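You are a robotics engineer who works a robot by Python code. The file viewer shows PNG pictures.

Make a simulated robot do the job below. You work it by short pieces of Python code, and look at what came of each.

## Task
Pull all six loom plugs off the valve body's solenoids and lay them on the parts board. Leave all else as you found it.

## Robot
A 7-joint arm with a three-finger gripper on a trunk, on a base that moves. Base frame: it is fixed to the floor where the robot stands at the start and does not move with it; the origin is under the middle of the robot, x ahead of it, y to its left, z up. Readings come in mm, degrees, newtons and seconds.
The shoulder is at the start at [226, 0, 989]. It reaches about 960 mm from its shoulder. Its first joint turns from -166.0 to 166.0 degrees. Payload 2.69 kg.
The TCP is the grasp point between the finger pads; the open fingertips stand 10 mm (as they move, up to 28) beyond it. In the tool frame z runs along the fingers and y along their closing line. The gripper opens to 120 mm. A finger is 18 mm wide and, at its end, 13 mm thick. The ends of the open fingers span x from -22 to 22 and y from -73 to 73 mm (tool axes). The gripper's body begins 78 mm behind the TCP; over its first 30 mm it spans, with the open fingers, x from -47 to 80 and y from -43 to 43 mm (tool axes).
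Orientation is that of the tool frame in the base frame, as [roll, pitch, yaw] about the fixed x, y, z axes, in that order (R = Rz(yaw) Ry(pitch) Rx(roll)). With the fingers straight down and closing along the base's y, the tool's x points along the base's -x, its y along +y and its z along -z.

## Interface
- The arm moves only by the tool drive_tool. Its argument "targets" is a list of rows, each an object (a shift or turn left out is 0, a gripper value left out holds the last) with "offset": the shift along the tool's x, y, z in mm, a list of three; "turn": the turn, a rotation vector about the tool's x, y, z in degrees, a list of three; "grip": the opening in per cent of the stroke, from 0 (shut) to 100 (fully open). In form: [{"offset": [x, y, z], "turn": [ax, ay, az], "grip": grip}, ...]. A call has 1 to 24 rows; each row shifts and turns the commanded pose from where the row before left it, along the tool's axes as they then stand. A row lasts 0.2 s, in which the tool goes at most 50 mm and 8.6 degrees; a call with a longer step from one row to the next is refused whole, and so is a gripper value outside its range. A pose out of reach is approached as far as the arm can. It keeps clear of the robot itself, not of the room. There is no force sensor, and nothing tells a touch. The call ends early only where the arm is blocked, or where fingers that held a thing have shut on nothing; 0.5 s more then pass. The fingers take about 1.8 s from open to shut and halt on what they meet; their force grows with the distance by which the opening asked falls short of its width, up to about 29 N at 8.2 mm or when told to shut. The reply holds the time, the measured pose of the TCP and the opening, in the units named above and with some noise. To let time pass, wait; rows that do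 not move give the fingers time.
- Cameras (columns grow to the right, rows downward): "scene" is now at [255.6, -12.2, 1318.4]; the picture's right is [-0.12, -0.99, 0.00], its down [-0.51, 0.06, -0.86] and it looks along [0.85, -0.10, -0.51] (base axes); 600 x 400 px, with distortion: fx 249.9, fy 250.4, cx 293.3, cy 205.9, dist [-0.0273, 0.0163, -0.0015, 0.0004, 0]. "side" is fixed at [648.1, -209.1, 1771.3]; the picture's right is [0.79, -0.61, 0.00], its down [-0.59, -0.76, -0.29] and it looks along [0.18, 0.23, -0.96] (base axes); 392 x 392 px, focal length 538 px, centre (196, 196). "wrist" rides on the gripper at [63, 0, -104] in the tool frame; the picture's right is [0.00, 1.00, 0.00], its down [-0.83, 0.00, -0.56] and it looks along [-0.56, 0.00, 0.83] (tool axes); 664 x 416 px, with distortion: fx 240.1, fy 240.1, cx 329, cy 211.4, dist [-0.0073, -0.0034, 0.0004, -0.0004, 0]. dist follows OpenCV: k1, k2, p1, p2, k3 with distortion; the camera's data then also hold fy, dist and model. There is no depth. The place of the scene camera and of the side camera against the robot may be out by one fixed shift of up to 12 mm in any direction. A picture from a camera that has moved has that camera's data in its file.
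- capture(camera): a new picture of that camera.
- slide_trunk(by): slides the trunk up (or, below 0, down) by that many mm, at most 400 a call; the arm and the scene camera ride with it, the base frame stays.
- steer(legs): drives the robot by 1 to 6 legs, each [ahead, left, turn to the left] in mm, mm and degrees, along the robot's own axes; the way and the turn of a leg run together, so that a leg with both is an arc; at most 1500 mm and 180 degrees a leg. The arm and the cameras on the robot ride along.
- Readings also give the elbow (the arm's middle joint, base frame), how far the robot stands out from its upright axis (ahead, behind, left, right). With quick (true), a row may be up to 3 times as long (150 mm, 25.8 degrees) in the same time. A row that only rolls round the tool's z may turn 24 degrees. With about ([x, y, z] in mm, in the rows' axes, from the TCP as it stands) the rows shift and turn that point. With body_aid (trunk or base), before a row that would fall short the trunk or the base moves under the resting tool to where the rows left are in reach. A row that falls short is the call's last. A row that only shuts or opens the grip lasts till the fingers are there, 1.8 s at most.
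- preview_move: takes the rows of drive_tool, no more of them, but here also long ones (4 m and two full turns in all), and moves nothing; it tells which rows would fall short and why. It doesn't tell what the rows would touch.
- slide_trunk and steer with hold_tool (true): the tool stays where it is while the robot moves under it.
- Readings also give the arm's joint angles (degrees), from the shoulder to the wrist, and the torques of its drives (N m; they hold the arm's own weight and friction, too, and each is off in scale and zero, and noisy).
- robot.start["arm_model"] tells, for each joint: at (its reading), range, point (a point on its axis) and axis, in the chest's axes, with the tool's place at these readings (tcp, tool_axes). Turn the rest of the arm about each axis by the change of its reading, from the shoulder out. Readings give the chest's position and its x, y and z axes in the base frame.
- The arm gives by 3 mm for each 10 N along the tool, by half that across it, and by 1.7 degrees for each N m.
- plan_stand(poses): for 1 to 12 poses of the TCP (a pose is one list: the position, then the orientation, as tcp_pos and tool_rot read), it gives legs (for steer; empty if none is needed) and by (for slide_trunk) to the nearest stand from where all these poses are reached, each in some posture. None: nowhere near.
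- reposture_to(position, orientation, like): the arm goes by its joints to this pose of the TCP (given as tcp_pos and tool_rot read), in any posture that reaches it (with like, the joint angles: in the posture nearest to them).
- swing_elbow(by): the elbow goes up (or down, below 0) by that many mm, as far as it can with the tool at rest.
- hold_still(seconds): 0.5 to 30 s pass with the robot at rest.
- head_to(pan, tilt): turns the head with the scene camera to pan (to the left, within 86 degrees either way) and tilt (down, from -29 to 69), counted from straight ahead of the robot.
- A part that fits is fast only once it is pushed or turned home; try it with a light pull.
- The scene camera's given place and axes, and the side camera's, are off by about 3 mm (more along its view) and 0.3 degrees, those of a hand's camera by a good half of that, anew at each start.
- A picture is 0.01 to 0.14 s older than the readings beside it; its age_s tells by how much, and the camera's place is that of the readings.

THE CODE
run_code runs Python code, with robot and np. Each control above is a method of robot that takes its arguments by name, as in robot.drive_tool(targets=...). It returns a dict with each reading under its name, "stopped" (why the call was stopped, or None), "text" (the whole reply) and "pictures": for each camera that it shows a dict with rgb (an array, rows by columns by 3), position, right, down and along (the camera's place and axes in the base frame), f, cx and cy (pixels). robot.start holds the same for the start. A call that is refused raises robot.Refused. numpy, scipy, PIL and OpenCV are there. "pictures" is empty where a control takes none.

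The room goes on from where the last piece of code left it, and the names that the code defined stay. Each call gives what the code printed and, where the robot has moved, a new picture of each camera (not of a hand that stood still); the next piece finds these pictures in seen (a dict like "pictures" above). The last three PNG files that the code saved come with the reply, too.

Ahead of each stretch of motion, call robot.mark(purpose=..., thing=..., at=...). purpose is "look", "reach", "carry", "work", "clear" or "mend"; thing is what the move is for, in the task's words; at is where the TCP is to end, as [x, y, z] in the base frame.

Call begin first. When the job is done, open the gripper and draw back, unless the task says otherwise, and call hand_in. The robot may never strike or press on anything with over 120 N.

Request:
begin()

```text
The code runs in /workdir/runs/start0.
time: 0.0
tcp_pos: [473.2, -157.0, 1069.5]
tool_rot: [-180.0, 0.0, -179.9]
grip_width: 119.8
joint angles: [-35.6, 112.2, 47.1, 118.3, 47.0, 112.1, 79.8]
joint torques: [0.79, 8.98, -8.82, -2.77, 0.02, 0.11, -0.06]
elbow: [504.6, 167.7, 1146.9]
trunk travel left (down, up): [-566.0, 47.0]
robot x, y, heading: [-3.8, 1.6, 0.1]
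stands out: [576.0, 306.0, 306.0, 306.0]
chest position: [125.9, 0.6, 988.4]
chest axes: [[1.0, 0.0, 0.0], [0.0, 1.0, 0.0], [0.0, 0.0, 1.0]]
head pan, tilt: [-7.0, 30.7]
at 0 s; pictures: scene, wrist, side
```

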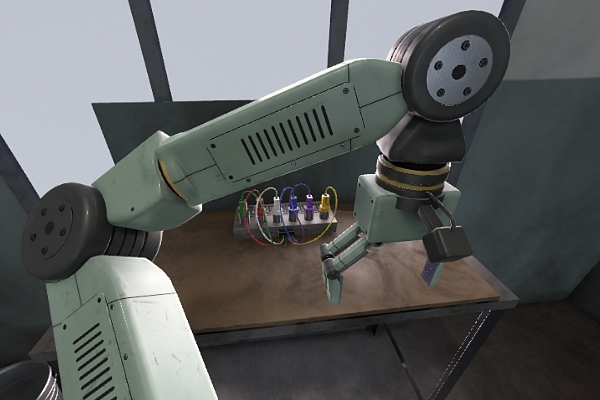

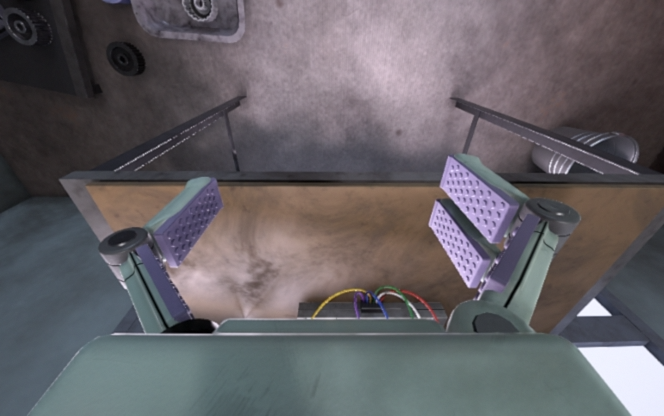

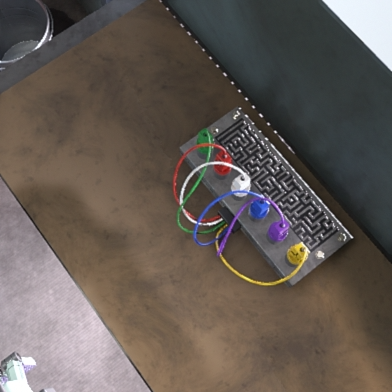

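```python
import numpy as np, cv2
from PIL import Image
print(robot.start.keys())
print(robot.start['text'])
print(robot.start['arm_model'])
P=robot.start['pictures']
for k,v in P.items():
    print(k,{a:b for a,b in v.items() if a!='rgb'})
def crop(pic,box,s,name):
    im=Image.fromarray(pic['rgb'] if isinstance(pic,dict) else pic).crop(box)
    im=im.resize((int(im.width*s),int(im.height*s)),Image.BICUBIC); im.save(name)
crop(P['scene'],(215,165,355,265),8,'a.png')
crop(P['side'],(160,95,370,305),5,'b.png')
```

```text
dict_keys(['stopped', 'text', 'time', 'tcp_pos', 'tool_rot', 'grip_width', 'joint angles', 'joint torques', 'elbow', 'trunk travel left (down, up)', 'robot x, y, heading', 'stands out', 'chest position', 'chest axes', 'head pan, tilt', 'pictures', 'arm_model'])
time: 0.0
tcp_pos: [473.2, -157.0, 1069.5]
tool_rot: [-180.0, 0.0, -179.9]
grip_width: 119.8
joint angles: [-35.6, 112.2, 47.1, 118.3, 47.0, 112.1, 79.8]
joint torques: [0.79, 8.98, -8.82, -2.77, 0.02, 0.11, -0.06]
elbow: [504.6, 167.7, 1146.9]
trunk travel left (down, up): [-566.0, 47.0]
robot x, y, heading: [-3.8, 1.6, 0.1]
stands out: [576.0, 306.0, 306.0, 306.0]
chest position: [125.9, 0.6, 988.4]
chest axes: [[1.0, 0.0, 0.0], [0.0, 1.0, 0.0], [0.0, 0.0, 1.0]]
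head pan, tilt: [-7.0, 30.7]
{'at': [-35.6, 112.23, 47.1, 118.27, 47.03, 112.05, 79.76], 'range': [[-164.0, 164.0], [-66.0, 124.0], [-147.0, 147.0], [2.0, 147.0], [-164.0, 164.0], [-115.0, 115.0], [-172.0, 172.0]], 'point': [[100.0, 0.0, 100.0], [100.0, 0.0, 0.0], [181.3, 58.2, 40.9], [378.6, 167.7, 158.4], [386.6, 66.9, 224.0], [346.1, -156.3, 316.0], [346.1, -156.3, 246.0]], 'axis': [[0.0, 0.0, -1.0], [0.5822, -0.8131, 0.0], [0.7526, 0.5389, 0.3783], [0.6216, -0.3921, -0.6781], [-0.1653, -0.9118, 0.3758], [0.984, -0.1784, 0.0], [0.0, -0.0004, -1.0]], 'slides': [False, False, False, False, False, False, False], 'tcp': [346.1, -156.4, 80.6], 'tool_axes': [[-1.0, 0.0007, 0.0], [0.0007, 1.0, -0.0004], [0.0, -0.0004, -1.0]]}
scene {'position': array([ 255.6,  -12.2, 1318.4]), 'right': array([-0.122 , -0.9925,  0.    ]), 'down': array([-0.5073,  0.0624, -0.8595]), 'along': array([ 0.8531, -0.1049, -0.5112]), 'f': 249.9, 'cx': 293.3, 'cy': 205.9, 'fy': 250.4, 'dist': array([-0.0273,  0.0163, -0.0015,  0.0004,  0.    ]), 'model': 'radial', 'age_s': 0.047}
wrist {'position': array([ 408.8, -156. , 1173.6]), 'right': array([-0.0046,  1.    , -0.0016]), 'down': array([0.8314, 0.0047, 0.5556]), 'along': array([ 0.5556,  0.0013, -0.8314]), 'f': 240.1, 'cx': 329.0, 'cy': 211.4, 'fy': 240.1, 'dist': array([-0.0073, -0.0034,  0.0004, -0.0004,  0.    ]), 'model': 'radial', 'age_s': 0.031}
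side {'position': array([ 648.1, -209.1, 1771.3]), 'right': array([ 0.7908, -0.612 ,  0.    ]), 'down': array([-0.5861, -0.7573, -0.2883]), 'along': array([ 0.1764,  0.228 , -0.9576]), 'f': 538.5, 'cx': 196.0, 'cy': 196.0, 'age_s': 0.075}
at 0 s; pictures: a.png, b.png
```

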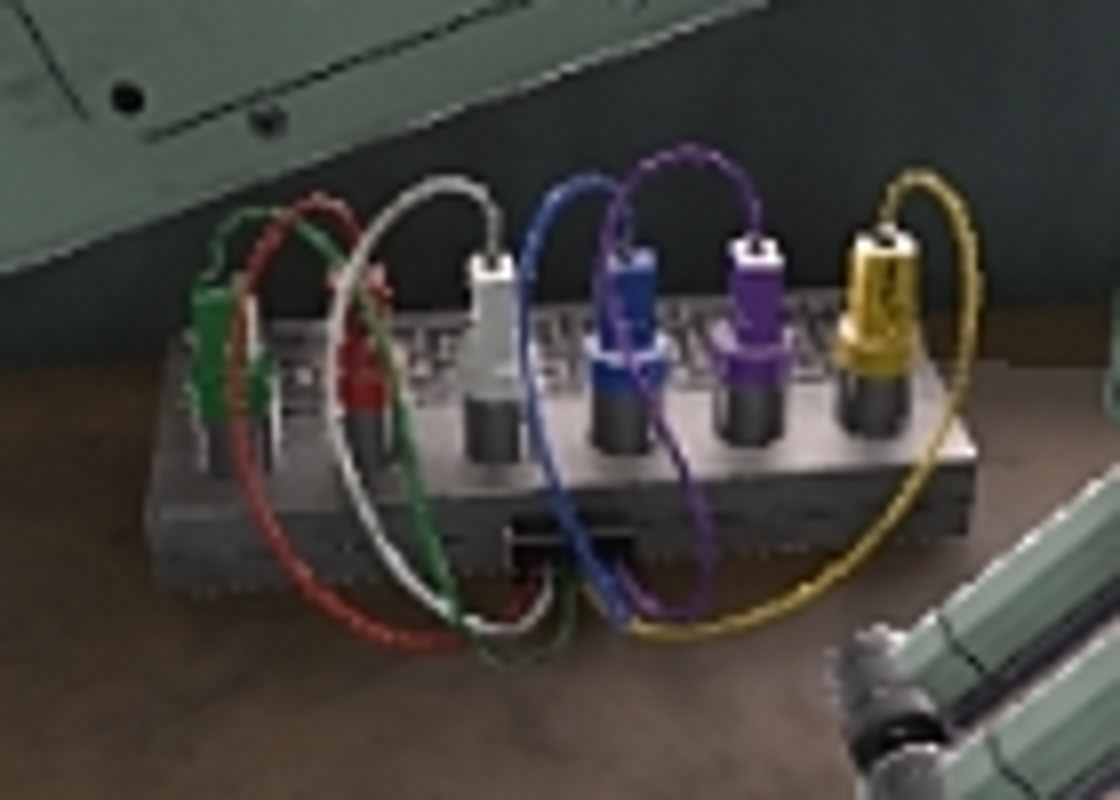

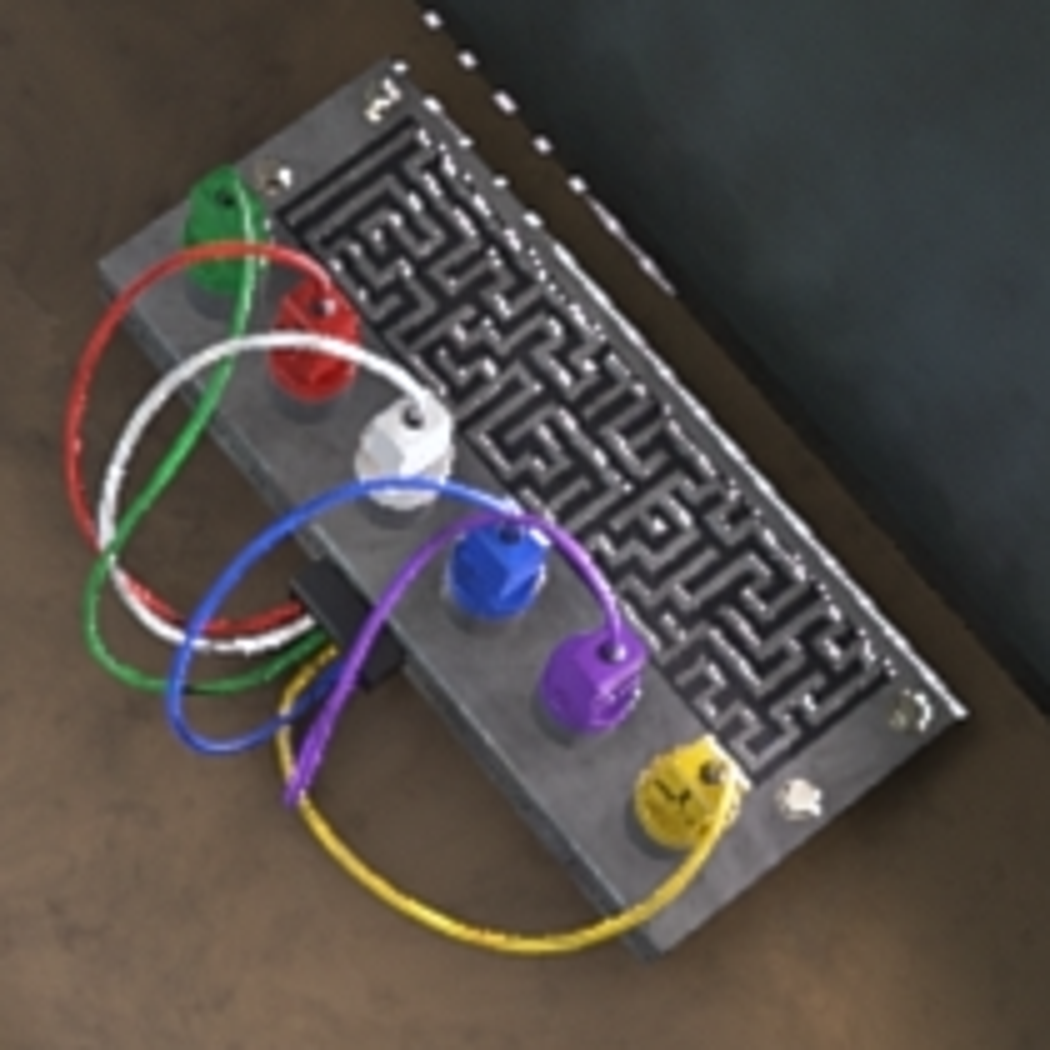

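```python
def avg(cam,n=8):
    ps=[robot.capture(camera=cam)['pictures'][cam] for i in range(n)]
    p=dict(ps[-1]); p['rgb']=np.mean([q['rgb'].astype(float) for q in ps],0).round().astype(np.uint8)
    for k in ['position','right','down','along']:
        p[k]=np.mean([q[k] for q in ps],0)
    return p
def K(p):
    return np.array([[p['f'],0,p['cx']],[0,p.get('fy',p['f']),p['cy']],[0,0,1.]]), np.array(p.get('dist',np.zeros(5)),float)
def ray(p,uv):
    k,d=K(p)
    n=cv2.undistortPoints(np.array([[uv]],float),k,d)[0,0]
    v=n[0]*np.array(p['right'])+n[1]*np.array(p['down'])+np.array(p['along'])
    return np.array(p['position'],float),v/np.linalg.norm(v)
def proj(p,X):
    k,d=K(p); X=np.atleast_2d(np.array(X,float))
    Rm=np.array([p['right'],p['down'],p['along']])
    Xc=(X-p['position'])@Rm.T
    return cv2.projectPoints(Xc,np.zeros(3),np.zeros(3),k,d)[0][:,0]
def tri(*obs):
    A=np.zeros((3,3));b=np.zeros(3);rs=[]
    for p,uv in obs:
        o,v=ray(p,uv);M=np.eye(3)-np.outer(v,v);A+=M;b+=M@o;rs.append((o,M))
    X=np.linalg.solve(A,b)
    return X.round(1),[round(float(np.linalg.norm(M@(X-o))),1) for o,M in rs]
def onz(p,uv,z):
    o,v=ray(p,uv);return (o+v*(z-o[2])/v[2]).round(1)
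S0=avg('scene');D0=avg('side');W0=avg('wrist',3)
crop(S0,(0,0,600,400),2.5,'a.png')
crop(D0,(0,0,392,392),3,'b.png')
crop(D0,(185,115,325,275),8,'c.png')
sc=lambda x,y:(215+x/8-.5,165+y/8-.5)
sd=lambda x,y:(160+x/5-.5,95+y/5-.5)
for n,a,b in [('g',(212,283),(225,198)),('r',(358,272),(322,305)),('w',(492,263),(413,417)),('b',(628,256),(508,533)),('p',(756,247),(614,652)),('y',(886,239),(711,773)),('FL',(147,515),(98,265)),('FR',(977,452),(660,953)),('BR',(890,288),(967,712)),('BL',(190,328),(397,60))]:
    print(n,tri((S0,sc(*a)),(D0,sd(*b))))
```

```text
g (array([867.8,  55.1, 980.3]), [2.7, 2.7])
r (array([869.2,   6.2, 980.9]), [1.4, 1.4])
w (array([868.1, -40.3, 982. ]), [1.4, 1.4])
b (array([867.3, -87.5, 982.2]), [1.0, 1.0])
p (array([ 869.3, -134.6,  981.3]), [2.1, 2.1])
y (array([ 867.8, -180.9,  982.5]), [1.7, 1.7])
FL (array([838. ,  85.1, 906.6]), [1.3, 1.3])
FR (array([ 837.2, -212.5,  909.1]), [1.8, 1.8])
BR (array([ 970.6, -213.4,  902.2]), [2.9, 2.9])
BL (array([968.4,  80.5, 906. ]), [0.6, 0.6])
at 0 s; pictures: a.png, b.png, c.png
```

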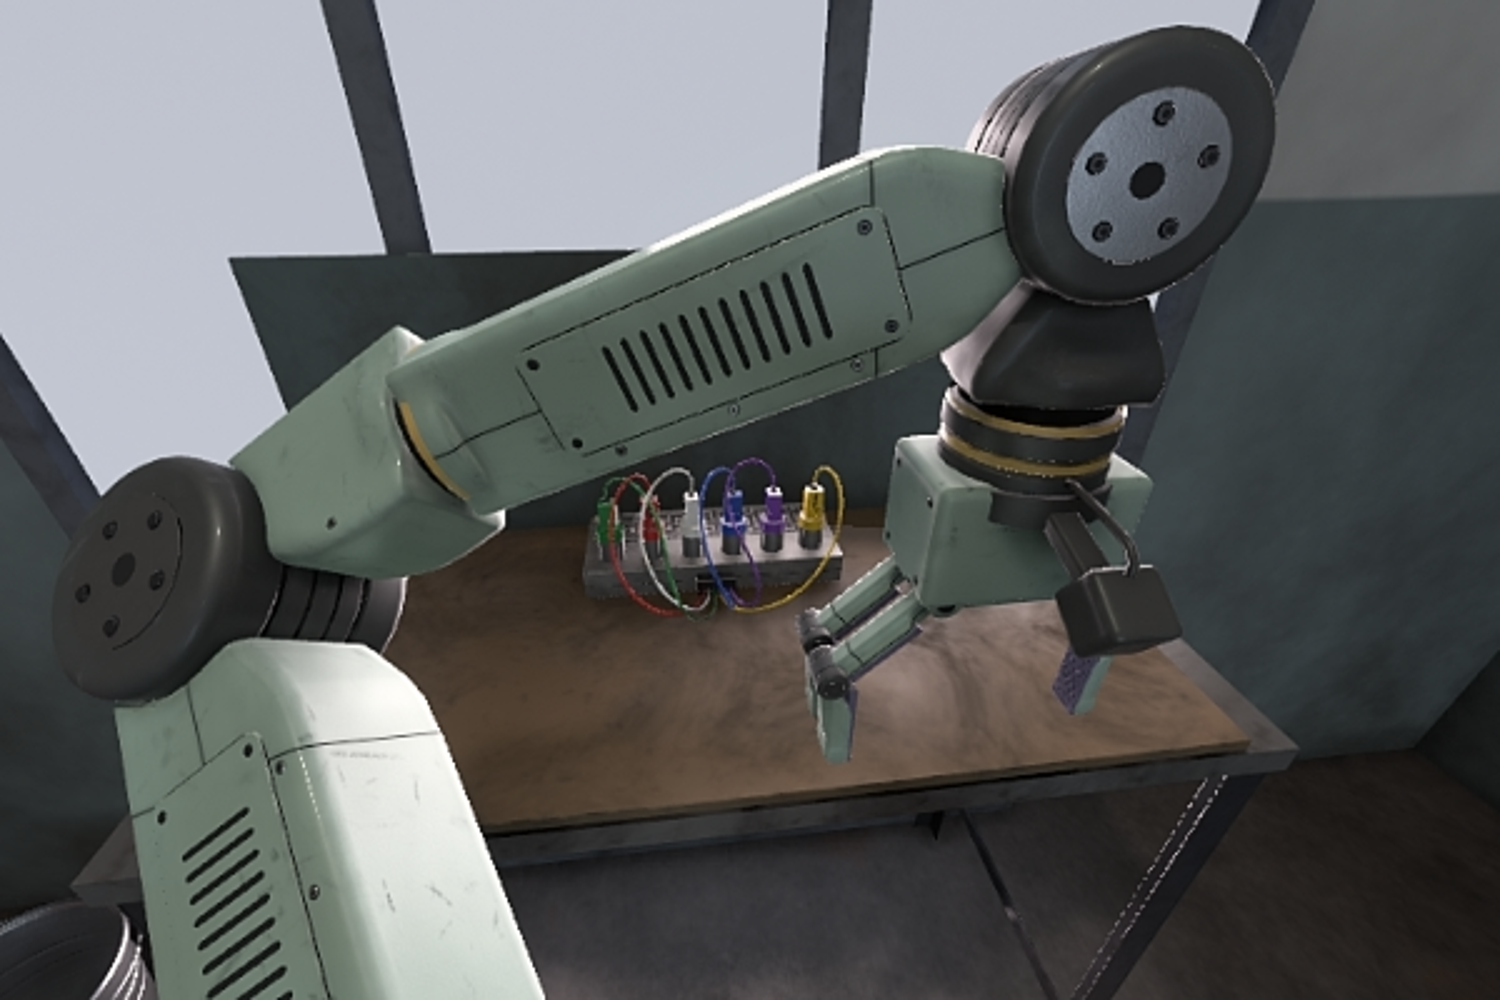

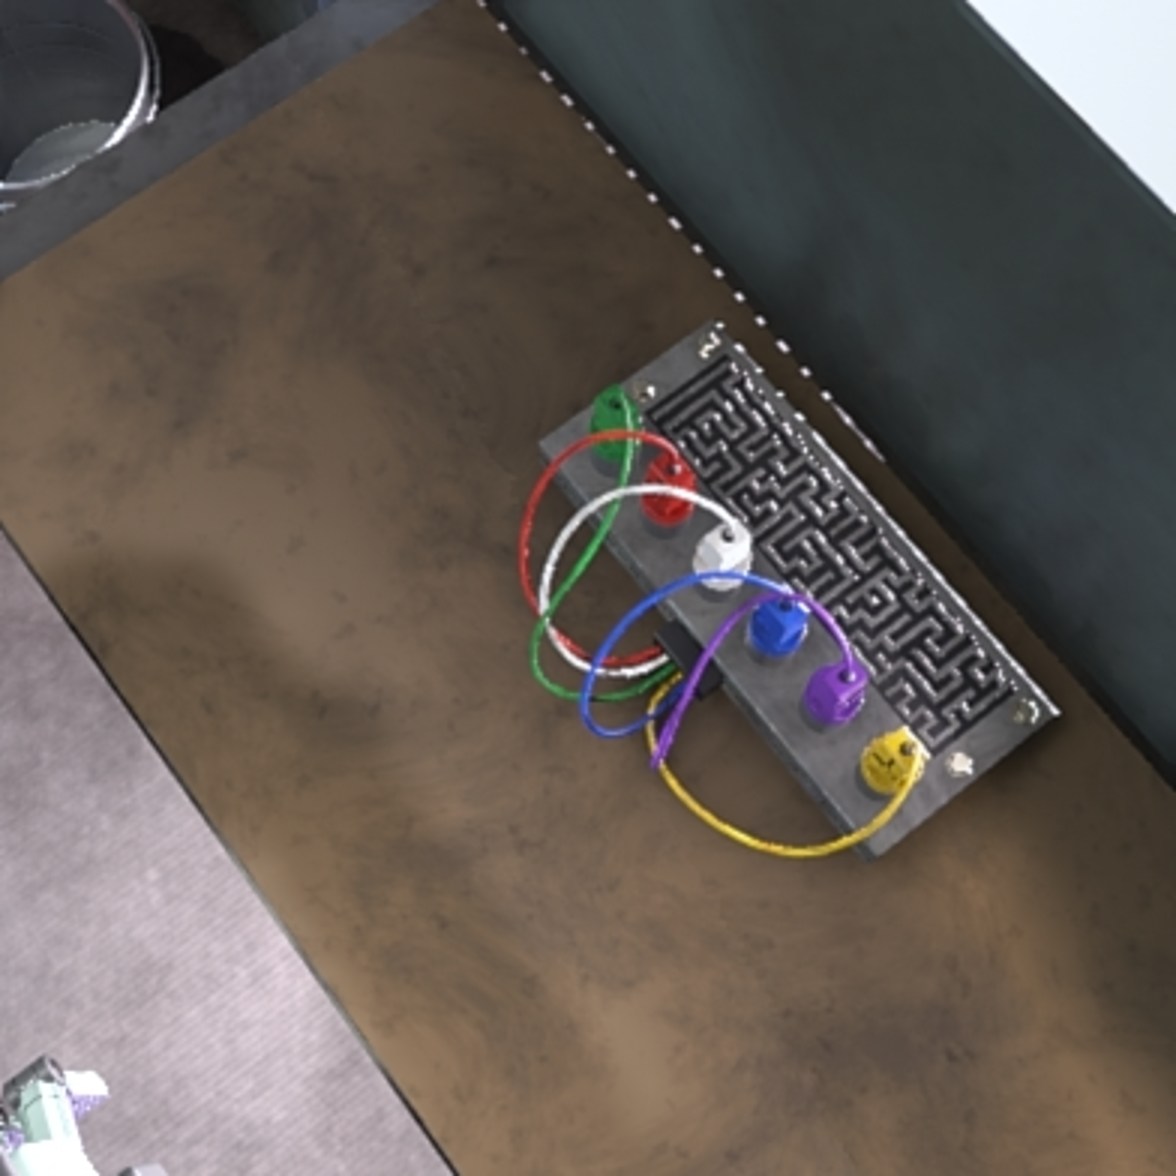

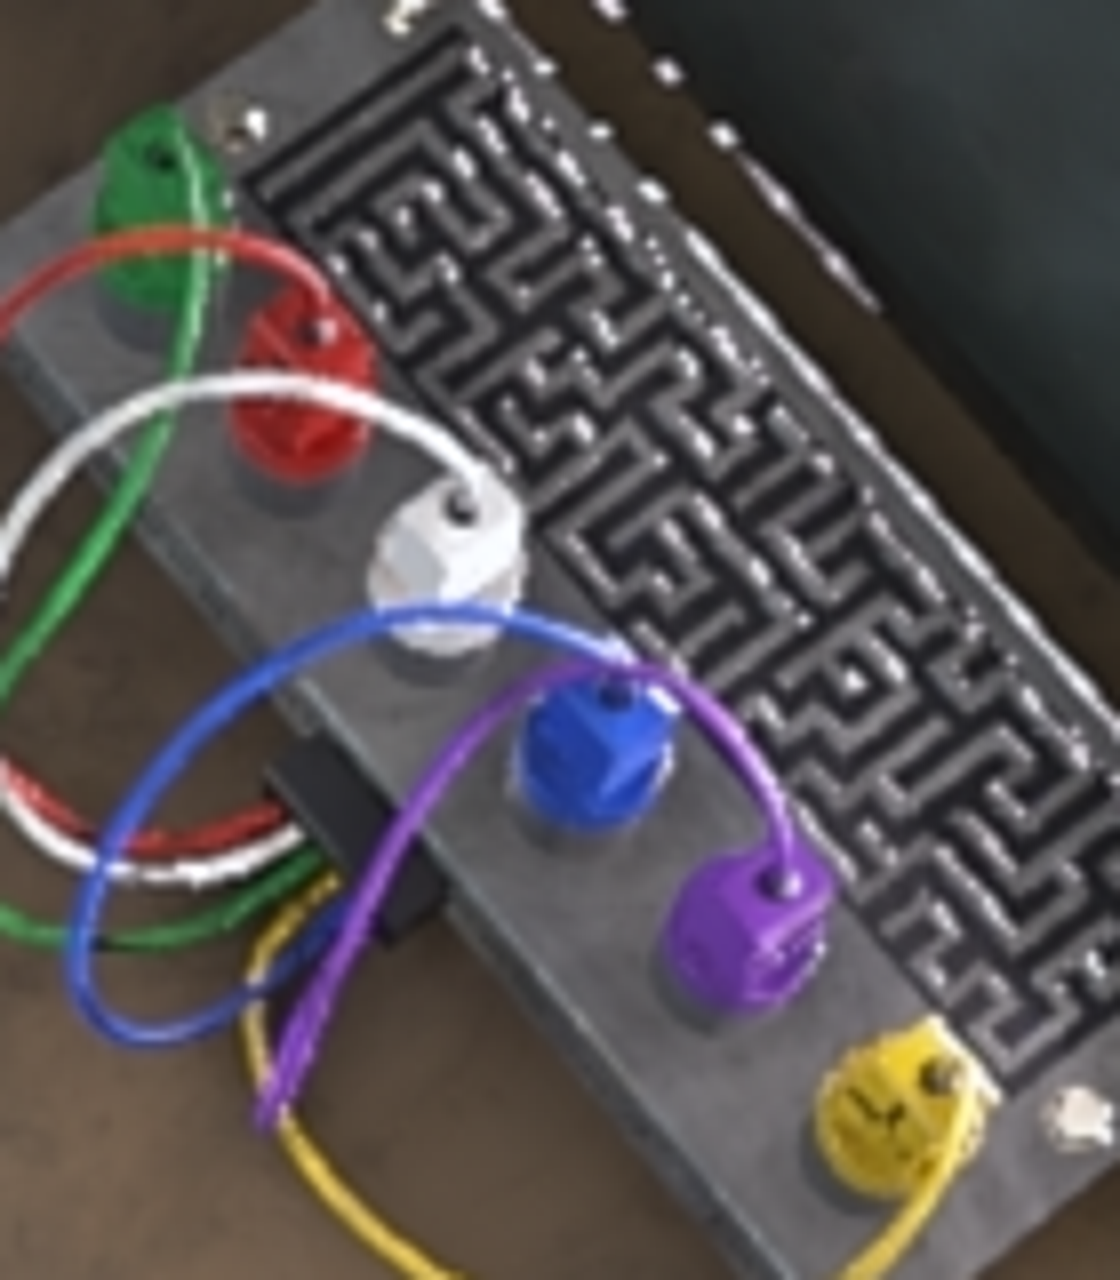

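```python
s25=lambda x,y:(x/2.5-.5,y/2.5-.5)
d3=lambda x,y:(x/3-.5,y/3-.5)
# board front edge: intersect planes
for z in (865,870,875,880):
    print(z,'scene',onz(S0,s25(500,828),z),onz(S0,s25(1248,740),z),'side',onz(D0,d3(0,525),z),onz(D0,d3(455,1172),z),'wall',onz(D0,d3(660,205),z),onz(D0,d3(1176,790),z))
def onx(p,uv,x):
    o,v=ray(p,uv);return (o+v*(x-o[0])/v[0]).round(1)
print('body bottom',onx(S0,sc(160,595),837.5),onx(S0,sc(968,533),837.5))
print('wall top',tri((S0,s25(230,258)),(D0,d3(965,0))), onx(S0,s25(230,258),1000),onx(D0,d3(965,0),1000))
for n,uv in [('top',(756,247)),('collar top',(752,338)),('collar bot',(752,372)),('base',(750,430)),('arch',(690,150))]:
    print(n,onx(S0,sc(*uv),868.5))
# leads
from scipy.interpolate import splprep,splev
Ls={'y':([(886,235),(892,190),(920,175),(955,205),(975,290),(962,400),(910,505),(820,585),(720,628),(640,630),(600,600),(582,570)],[(711,773),(728,780),(722,820),(690,880),(630,925),(540,945),(440,922),(360,872),(305,805),(283,735),(298,685),(335,650)]),
'p':([(756,240),(748,185),(720,158),(685,150),(640,175),(610,230),(615,310),(650,400),(695,490),(712,560),(690,612),(655,610),(615,568)],[(614,652),(612,600),(580,550),(520,520),(460,530),(410,580),(360,660),(320,740),(292,800),(310,750),(350,685)]),
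'b':([(628,250),(622,200),(595,178),(555,200),(528,270),(528,400),(560,520),(600,600),(625,625),(615,595),(595,568)],[(508,533),(515,512),(470,492),(400,483),(320,505),(240,565),(190,640),(175,710),(205,748),(260,735),(340,675)]),
'w':([(492,258),(490,210),(450,182),(400,205),(355,265),(335,350),(345,470),(390,565),(460,620),(510,628),(540,605),(548,570)],[(413,417),(420,395),(370,358),(290,340),(200,365),(140,425),(108,520),(125,600),(180,640),(250,645),(312,622)]),
'r':([(358,268),(350,220),(320,200),(280,220),(245,290),(237,400),(260,520),(330,610),(420,643),(490,630),(530,590),(533,570)],[(322,305),(325,280),(290,255),(230,245),(150,278),(95,350),(72,440),(90,540),(150,610),(230,630),(300,605)]),
'g':([(212,280),(222,230),(255,210),(310,230),(365,300),(400,420),(430,550),(475,640),(525,662),(560,630),(567,570)],[(225,198),(235,180),(247,220),(243,310),(215,400),(150,495),(100,570),(95,640),(140,683),(230,685),(322,638)])}
def samp(pts,f,n=150):
    a=np.array([f(*q) for q in pts]);t,u=splprep(a.T,s=0);return np.array(splev(np.linspace(0,1,n),t)).T
W3={}
for k,(a,b) in Ls.items():
    A=samp(a,sc);B=samp(b,sd)
    ra=np.array([ray(S0,q)[1] for q in A]);rb=np.array([ray(D0,q)[1] for q in B])
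    d=D0['position']-S0['position'];C=np.cross(ra[:,None],rb[None]);E=np.abs(C@d)/np.linalg.norm(C,axis=2)
    n=len(A);D=np.full((n+1,n+1),1e9);D[0,0]=0
    for i in range(n):
        for j in range(n): D[i+1,j+1]=E[i,j]+min(D[i,j],D[i,j+1]+2,D[i+1,j]+2)
    i=j=n;path=[]
    while i>0 and j>0:
        path.append((i-1,j-1));m=np.argmin([D[i-1,j-1],D[i-1,j]+2,D[i,j-1]+2]);i-=m!=2;j-=m!=1
    X=np.array([tri((S0,A[i]),(D0,B[j]))[0] for i,j in path[::-1]])
    from scipy.ndimage import gaussian_filter1d
    X=gaussian_filter1d(X,4,axis=0,mode='nearest');W3[k]=X
    print(k,np.linalg.norm(np.diff(X,axis=0),axis=1).sum().round(),X[::16].round().tolist(),X[-1].round())
```

```text
865 scene [564.6 133.3 865. ] [ 568.  -511.8  865. ] side [563.1 252.2 865. ] [ 562.1 -204.1  865. ] wall [1005.3  179.9  865. ] [1004.6 -289.5  865. ]
870 scene [561.2 131.7 870. ] [ 564.5 -506.3  870. ] side [563.5 249.7 870. ] [ 562.5 -204.1  870. ] wall [1003.4  177.7  870. ] [1002.6 -289.1  870. ]
875 scene [557.8 130.1 875. ] [ 561.1 -500.8  875. ] side [564.  247.1 875. ] [ 563.  -204.1  875. ] wall [1001.4  175.6  875. ] [1000.7 -288.7  875. ]
880 scene [554.4 128.5 880. ] [ 557.6 -495.3  880. ] side [564.5 244.6 880. ] [ 563.5 -204.2  880. ] wall [999.4 173.4 880. ] [ 998.7 -288.2  880. ]
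body bottom [837.5  86.  872.2] [ 837.5 -210.6  873.1]
wall top (array([ 923.3,  173.2, 1236.4]), [176.8, 176.8]) [1000.   422.7 1219.8] [1000.    12.9 1248.8]
top [ 868.5 -132.3  982.5]
collar top [ 868.5 -132.1  945. ]
collar bot [ 868.5 -132.5  930.5]
base [ 868.5 -132.6  905. ]
arch [ 868.5 -108.1 1021.7]
y 290.0 [[866.0, -180.0, 988.0], [859.0, -190.0, 1009.0], [843.0, -202.0, 993.0], [827.0, -202.0, 967.0], [807.0, -193.0, 949.0], [793.0, -177.0, 927.0], [784.0, -155.0, 909.0], [779.0, -129.0, 894.0], [782.0, -101.0, 883.0], [795.0, -77.0, 879.0], [819.0, -67.0, 879.0]] [820. -67. 879.]
p 280.0 [[869.0, -134.0, 988.0], [870.0, -123.0, 1012.0], [867.0, -103.0, 1021.0], [857.0, -85.0, 1010.0], [849.0, -79.0, 985.0], [830.0, -82.0, 968.0], [811.0, -88.0, 956.0], [793.0, -96.0, 942.0], [778.0, -103.0, 922.0], [787.0, -95.0, 888.0], [816.0, -80.0, 878.0]] [819. -79. 880.]
b 281.0 [[868.0, -88.0, 987.0], [860.0, -80.0, 1013.0], [842.0, -65.0, 1023.0], [827.0, -52.0, 1011.0], [819.0, -47.0, 991.0], [799.0, -45.0, 976.0], [781.0, -48.0, 961.0], [768.0, -53.0, 944.0], [761.0, -60.0, 925.0], [770.0, -74.0, 898.0], [800.0, -76.0, 880.0]] [817. -73. 883.]
w 294.0 [[868.0, -41.0, 987.0], [863.0, -31.0, 1014.0], [847.0, -13.0, 1020.0], [830.0, 3.0, 1011.0], [827.0, 13.0, 985.0], [816.0, 17.0, 961.0], [796.0, 13.0, 943.0], [782.0, 3.0, 924.0], [774.0, -15.0, 906.0], [782.0, -37.0, 891.0], [803.0, -51.0, 887.0]] [820. -54. 880.]
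r 298.0 [[870.0, 6.0, 986.0], [861.0, 17.0, 1012.0], [843.0, 33.0, 1012.0], [838.0, 45.0, 985.0], [825.0, 49.0, 961.0], [808.0, 47.0, 938.0], [792.0, 37.0, 917.0], [780.0, 17.0, 901.0], [777.0, -8.0, 891.0], [787.0, -33.0, 889.0], [810.0, -47.0, 885.0]] [820. -48. 882.]
g 297.0 [[869.0, 55.0, 984.0], [865.0, 42.0, 1008.0], [850.0, 19.0, 1006.0], [834.0, 6.0, 993.0], [816.0, -2.0, 974.0], [793.0, -6.0, 958.0], [771.0, -10.0, 942.0], [760.0, -17.0, 919.0], [759.0, -35.0, 897.0], [778.0, -55.0, 896.0], [808.0, -60.0, 878.0]] [819. -61. 880.]
at 0 s; pictures: none, as the robot has not moved
```

```python
from scipy.spatial.transform import Rotation as Rot, Slerp
poses=[[868,-181,1070,180,0,90],[868,-181,1070,180,0,-90],[868,55,1070,180,0,90],[868,55,1070,180,0,-90],[868,-134,1070,180,0,180],[868,-134,960,180,0,180],[660,-90,900,180,0,180],[740,130,900,180,0,90],[740,-240,900,180,0,90],[660,-10,1020,180,0,90]]
print(robot.plan_stand(poses=poses))
AM=robot.start['arm_model']
def fk(q,full=False):
    T=np.eye(4);pts=[]
    for i in range(7):
        a=np.array(AM['axis'][i]);p=np.array(AM['point'][i]);pts.append((T@np.r_[p,1])[:3])
        Rm=Rot.from_rotvec(a/np.linalg.norm(a)*np.radians(q[i]-AM['at'][i])).as_matrix()
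        M=np.eye(4);M[:3,:3]=Rm;M[:3,3]=p-Rm@p;T=T@M
    return (T@np.r_[AM['tcp'],1])[:3],T[:3,:3]@np.array(AM['tool_axes']).T,pts
for e in (2,20,40,60,90,120,147):
    q=list(AM['at']);q[3]=e;pts=fk(q)[2];print(e,np.linalg.norm(pts[5]-pts[1]).round())
crop(W0,(0,0,664,416),2,'a.png')
```

```text
{'stopped': None, 'text': 'legs: [[225.0, 75.0, 0.0]]\nby: 0.0', 'legs': [[225.0, 75.0, 0.0]], 'by': 0.0, 'pictures': {}}
2 721.0
20 721.0
40 701.0
60 659.0
90 559.0
120 421.0
147 272.0
at 0 s; pictures: scene, wrist, side, a.png
```

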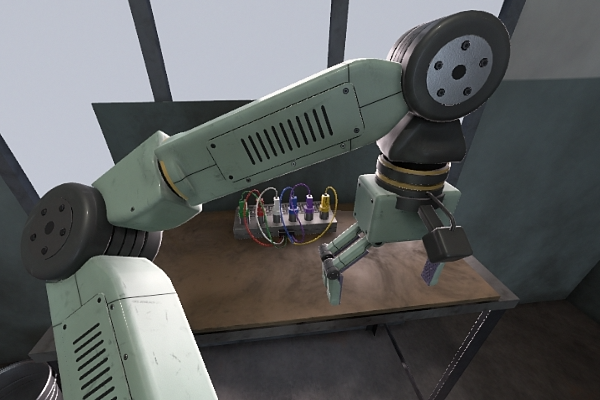

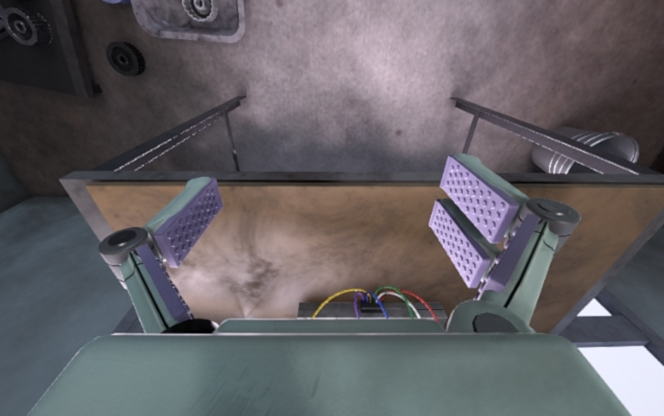

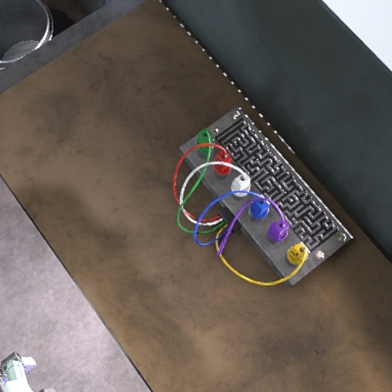

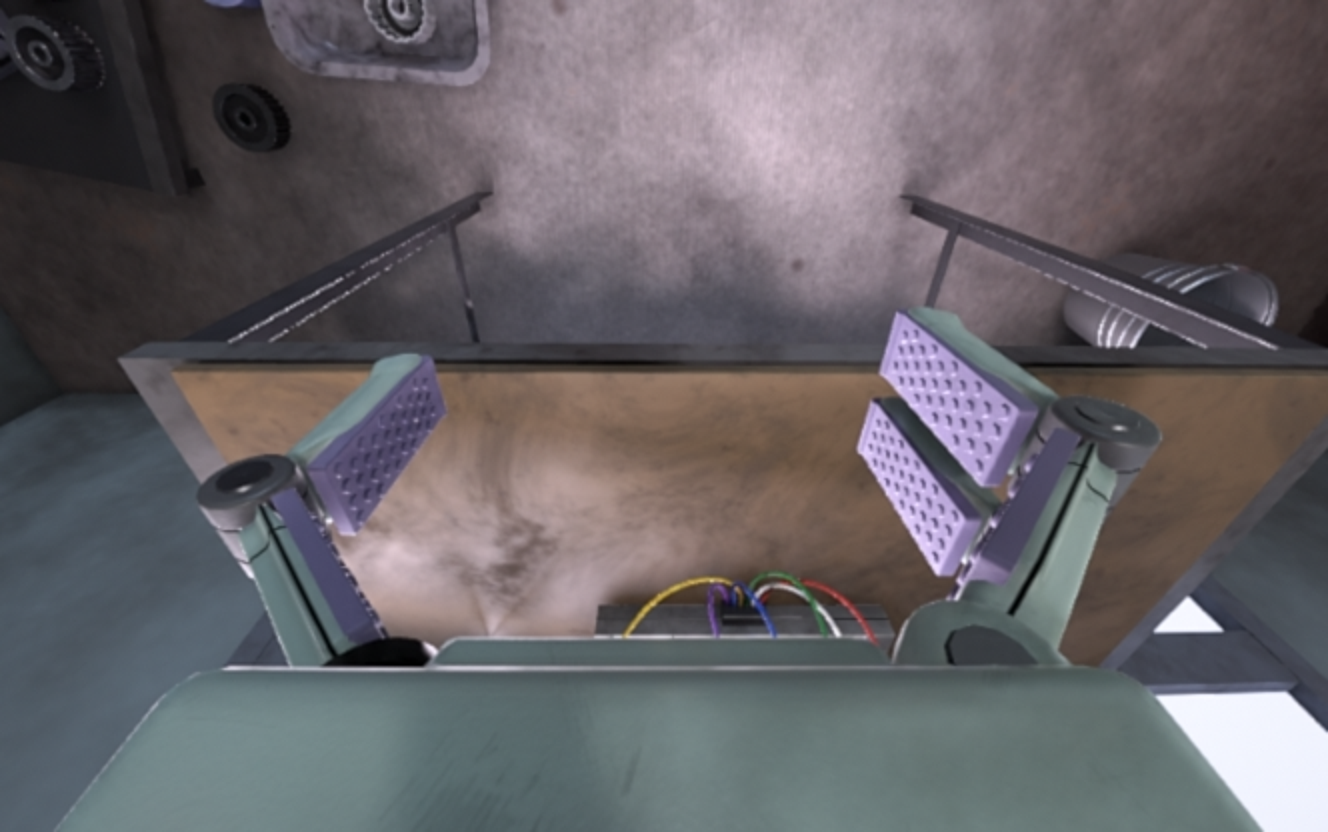

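```python
from scipy.optimize import least_squares
lo,hi=np.array(AM['range']).T
def RR(e): return Rot.from_euler('xyz',e,degrees=True)
def ik(p,e,chest,q0):
    Rt=RR(e).as_matrix() if not isinstance(e,Rot) else e.as_matrix()
    def f(q):
        a,b,_=fk(q);return np.r_[a+chest-p,np.degrees(Rot.from_matrix(b@Rt.T).as_rotvec())*3,0.01*(q-q0), 0.8*((q-(lo+hi)/2)/((hi-lo)/2))**6]
    r=least_squares(f,np.clip(q0,lo+1,hi-1),bounds=(lo,hi));return r.x.round(),np.linalg.norm(r.fun[:6]).round(1)
for ch in ([126+140,0,988],[126+200,50,988]):
    print(ch)
    for p in poses: print(p,ik(np.array(p[:3]),p[3:],np.array(ch),np.array(AM['at'])))
for p in poses: print(p,robot.plan_stand(poses=[p])['text'].replace('\n',' '))
print(onz(W0,(330,172),862),onz(W0,(330,185),870))
```

```text
[266, 0, 988]
[868, -181, 1070, 180, 0, 90] (array([-23., 104.,  57.,  90.,  80., 115., 172.]), np.float64(90.1))
[868, -181, 1070, 180, 0, -90] (array([-22., 118.,  76.,  73.,  65., 110.,  31.]), np.float64(0.0))
[868, 55, 1070, 180, 0, 90] (array([-52., 101.,  53., 102.,  77., 115., 172.]), np.float64(147.1))
[868, 55, 1070, 180, 0, -90] (array([-53., 118.,  72.,  80.,  64., 110.,  53.]), np.float64(0.0))
[868, -134, 1070, 180, 0, 180] (array([-29., 117.,  73.,  77.,  66., 111., 124.]), np.float64(0.0))
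[868, -134, 960, 180, 0, 180] (array([-33., 109.,  78.,  90.,  71., 102., 119.]), np.float64(0.0))
[660, -90, 900, 180, 0, 180] (array([-54., 103.,  67., 135.,  65.,  96.,  95.]), np.float64(0.0))
[740, 130, 900, 180, 0, 90] (array([-69.,  93.,  67., 133.,  82., 115., 172.]), np.float64(129.3))
[740, -240, 900, 180, 0, 90] (array([-19.,  87.,  65., 112.,  84., 115., 172.]), np.float64(15.0))
[660, -10, 1020, 180, 0, 90] (array([-57.,  99.,  45., 129.,  54., 115., 172.]), np.float64(51.8))
[326, 50, 988]
[868, -181, 1070, 180, 0, 90] (array([-19., 106.,  58.,  92.,  74., 115., 172.]), np.float64(58.9))
[868, -181, 1070, 180, 0, -90] (array([-20., 118.,  72.,  82.,  63., 110.,  19.]), np.float64(0.0))
[868, 55, 1070, 180, 0, 90] (array([-51., 102.,  51., 108.,  69., 115., 172.]), np.float64(112.1))
[868, 55, 1070, 180, 0, -90] (array([-56., 118.,  66.,  94.,  59., 110.,  40.]), np.float64(0.0))
[868, -134, 1070, 180, 0, 180] (array([-27., 117.,  69.,  86.,  62., 111., 111.]), np.float64(0.0))
[868, -134, 960, 180, 0, 180] (array([-30., 109.,  75.,  99.,  69., 101., 107.]), np.float64(0.0))
[660, -90, 900, 180, 0, 180] (array([-44., 104.,  64., 140.,  62.,  95.,  79.]), np.float64(0.0))
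[740, 130, 900, 180, 0, 90] (array([-68.,  91.,  61., 141.,  73., 115., 172.]), np.float64(92.0))
[740, -240, 900, 180, 0, 90] (array([-15.,  99.,  73., 114.,  74., 101., 169.]), np.float64(0.0))
[660, -10, 1020, 180, 0, 90] (array([-50., 100.,  42., 132.,  47., 115., 172.]), np.float64(6.4))
[868, -181, 1070, 180, 0, 90] legs: [[225.0, 0.0, 0.0]] by: 0.0
[868, -181, 1070, 180, 0, -90] legs: [[225.0, 0.0, 0.0]] by: 0.0
[868, 55, 1070, 180, 0, 90] legs: [[150.0, 75.0, 0.0]] by: 0.0
[868, 55, 1070, 180, 0, -90] legs: [[150.0, 75.0, 0.0]] by: 0.0
[868, -134, 1070, 180, 0, 180] legs: [[225.0, 0.0, 0.0]] by: 0.0
[868, -134, 960, 180, 0, 180] legs: [[150.0, 0.0, 0.0]] by: 0.0
[660, -90, 900, 180, 0, 180] legs: [] by: 0.0
[740, 130, 900, 180, 0, 90] legs: [] by: 0.0
[740, -240, 900, 180, 0, 90] legs: [] by: 0.0
[660, -10, 1020, 180, 0, 90] legs: [] by: 0.0
[ 550.3 -154.4  862. ] [ 566.7 -154.3  870. ]
at 0 s; pictures: scene, wrist, side
```

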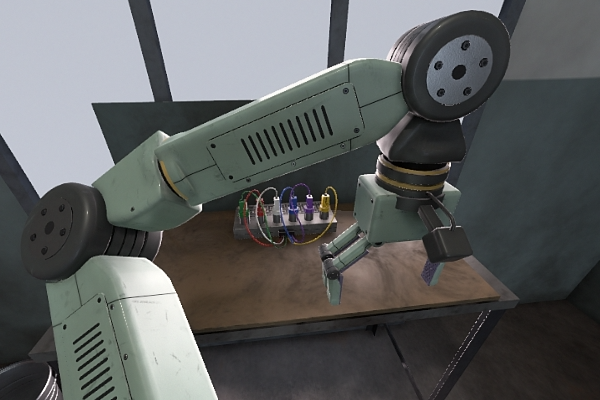

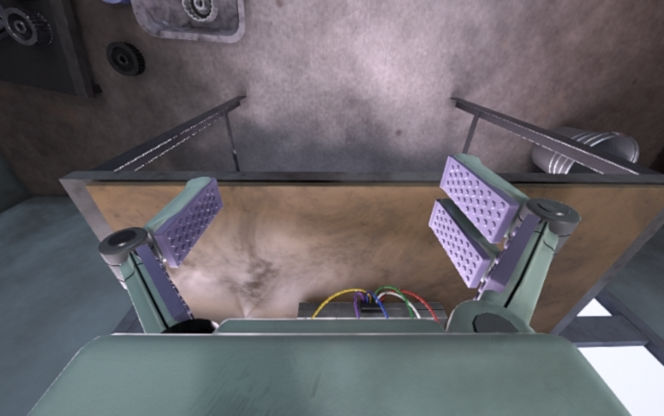

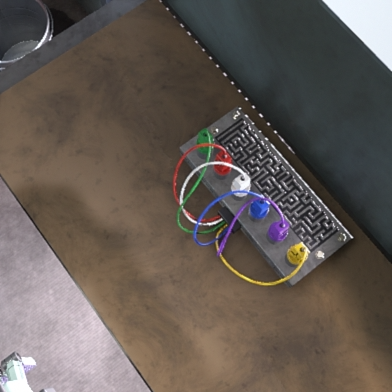

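```python
robot.mark(purpose='reach',thing='purple loom plug',at=[623,-157,1069])
r=robot.steer(legs=[[150,0,0]]);print(r['text'])
def state(n=6):
    rs=[robot.capture(camera='side') for i in range(n)]
    return np.mean([q['tcp_pos'] for q in rs],0),RR([q['tool_rot'] for q in rs]).mean(),np.mean([q['grip_width'] for q in rs])
def down(yaw): return RR([180,0,yaw])
def mkrows(p0,R0,seq):
    rows=[];p=np.array(p0,float);Rc=R0
    for pp,Rn,g in seq:
        row={'offset':[float(x) for x in Rc.inv().apply(np.array(pp)-p)],'turn':[float(x) for x in (Rc.inv()*Rn).as_rotvec(degrees=True)]}
        if g is not None: row['grip']=float(np.clip(g/1.2,0,100))
        rows.append(row);p=np.array(pp,float);Rc=Rn
    return rows
def curve(ctrl,R0,R1,g0=None,g1=None,step=42,n=None,rw=(0,1),gw=(0,1)):
    # smooth b-spline through control polygon, eased speed
    from scipy.interpolate import BSpline
    c=np.array(ctrl,float);k=min(2,len(c)-1)
    t=np.r_[[0]*k,np.linspace(0,1,len(c)-k+1),[1]*k]
    X=BSpline(t,c,k)(np.linspace(0,1,400));s=np.r_[0,np.cumsum(np.linalg.norm(np.diff(X,axis=0),axis=1))]
    rv=(R0.inv()*R1).as_rotvec(degrees=True)
    for m in range(n or 2,60):
        v=np.minimum(1,np.minimum(np.arange(m)+.8,m-.2-np.arange(m))/2.3);u=np.cumsum(v)/v.sum()
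        ur=np.clip((u-rw[0])/(rw[1]-rw[0]),0,1)
        if np.diff(np.r_[0,u]).max()*s[-1]<=step and np.diff(np.r_[0,ur]).max()*np.linalg.norm(rv)<=8.4: break
    ug=np.clip((u-gw[0])/(gw[1]-gw[0]),0,1)
    return [(np.array([np.interp(a*s[-1],s,X[:,i]) for i in range(3)]),R0*Rot.from_rotvec(rv*b,degrees=True),None if g1 is None else (g1 if g0 is None else g0+(g1-g0)*cg)) for a,b,cg in zip(u,ur,ug)]
try:
    p,Rc,g=state();print(p,Rc.as_euler('xyz',degrees=True),g)
except Exception as e:
    print(e);p=np.array(r['tcp_pos']);Rc=RR(r['tool_rot'])
seq=curve([p,[860,-134,1060]],Rc,down(180),None,40)
print(len(seq),robot.preview_move(targets=mkrows(p,Rc,seq))['text'])
S1=avg('scene')
c=proj(S1,[868,-63,950])[0].astype(int);print(c)
crop(S1,(c[0]-80,c[1]-50,c[0]+80,c[1]+60),8,'a.png')
```

```text
time: 1.6
tcp_pos: [622.4, -157.3, 1069.2]
tool_rot: [-180.0, 0.0, -179.9]
grip_width: 119.8
joint angles: [-35.6, 112.2, 47.1, 118.3, 47.0, 112.1, 79.8]
joint torques: [0.78, 8.85, -8.65, -2.81, 0.0, 0.09, -0.08]
elbow: [653.3, 167.5, 1145.4]
trunk travel left (down, up): [-566.0, 47.0]
robot x, y, heading: [147.9, -2.5, 0.0]
stands out: [576.0, 306.0, 306.0, 306.0]
chest position: [275.6, -0.1, 987.8]
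chest axes: [[1.0, 0.0, -0.0004], [0.0, 1.0, 0.0], [0.0004, 0.0, 1.0]]
head pan, tilt: [-7.0, 30.7]
'tcp_pos'
8 every row is in reach
[290 239]
at 2 s; pictures: scene, wrist, side, a.png
```

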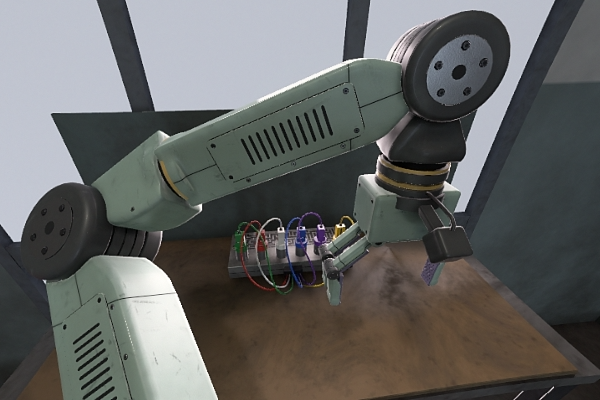

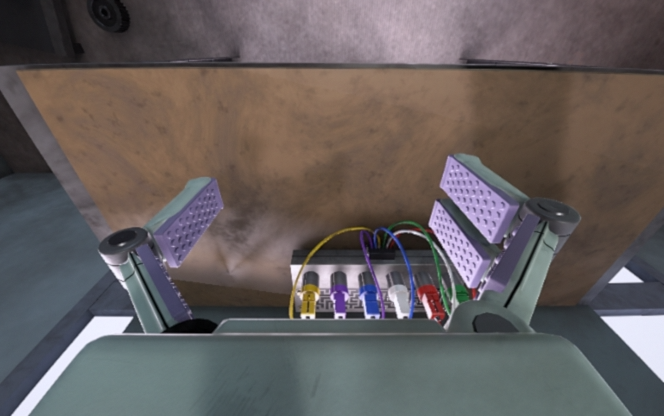

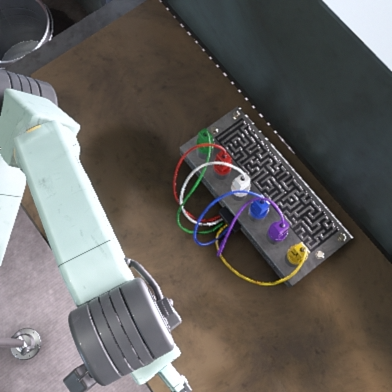

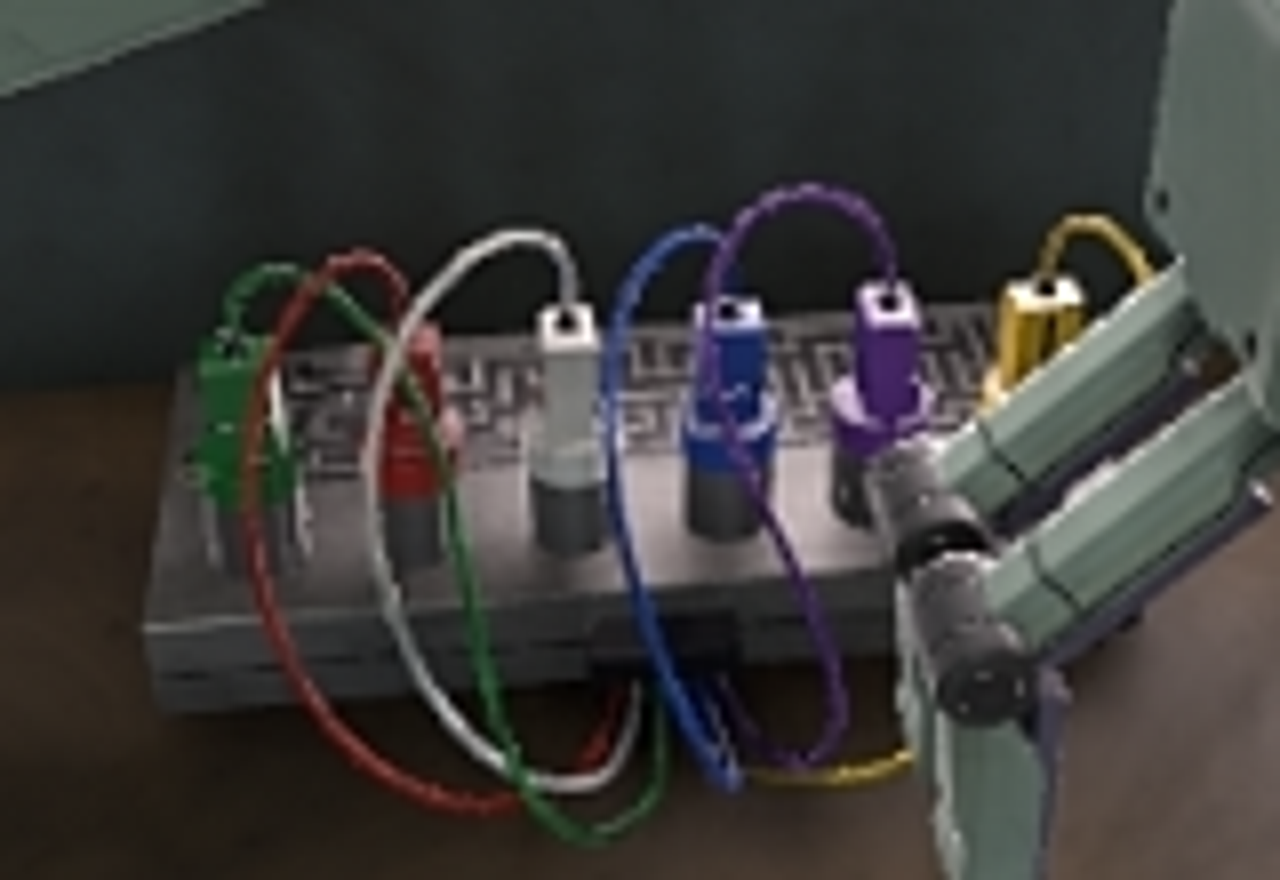

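```python
W1=avg('wrist',6)
def camR(p): return Rot.from_matrix(np.array([p['right'],p['down'],p['along']]).T)
Rct=camR(W1).inv()*RR(r['tool_rot']); pct=camR(W1).inv().apply(np.array(r['tcp_pos'])-W1['position'])
def toolpose(w): return w['position']+camR(w).apply(pct),camR(w)*Rct
print(toolpose(W0)[0],toolpose(W0)[1].as_euler('xyz',degrees=True))
CMD=[np.array(r['tcp_pos']),RR(r['tool_rot'])]
def go(seq,check=True):
    global r
    for i in range(0,len(seq),24):
        s=seq[i:i+24];rows=mkrows(CMD[0],CMD[1],s)
        if check:
            t=robot.preview_move(targets=rows)['text']
            if 'every row is in reach' not in t: raise Exception(t)
        r=robot.drive_tool(targets=rows)
        CMD[0]=np.array(s[-1][0],float);CMD[1]=s[-1][1]
        print('t',r['time'],'cmd',CMD[0].round(1),'tcp',r['tcp_pos'],r['tool_rot'],'grip',r['grip_width'],'q',r['joint angles'],'tq',r['joint torques'],'stop',r['stopped'])
        if r['stopped']:
            print(r['text']);CMD[0]=np.array(r['tcp_pos']);CMD[1]=RR(r['tool_rot']);raise Exception('stopped')
    return r
robot.mark(purpose='reach',thing='purple loom plug',at=[866,-134,1056])
go(curve([CMD[0],[866,-134,1056]],CMD[1],down(180),None,40))
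W2=avg('wrist',6)
def wc(p,box,s,name,rot=180):
    im=Image.fromarray(p['rgb']).crop(box);im=im.resize((int(im.width*s),int(im.height*s)),Image.BICUBIC);im.save(name)
crop(W1,(280,215,490,325),6,'a.png')
crop(W2,(230,70,570,270),4,'b.png')
```

```text
[ 473.98920963 -157.22447246 1068.63439794] [-1.79808010e+02 -6.11126657e-02 -1.79876075e+02]
t 3.8 cmd [ 866. -134. 1056.] tcp [865.3, -133.2, 1057.1] [-180.0, -0.1, 180.0] grip 40.3 q [-29.6, 111.9, 67.6, 81.8, 69.4, 113.8, 119.2] tq [0.81, 14.74, -11.28, -0.58, 0.09, -0.01, -0.15] stop None
at 4 s; pictures: scene, wrist, side, a.png, b.png
```

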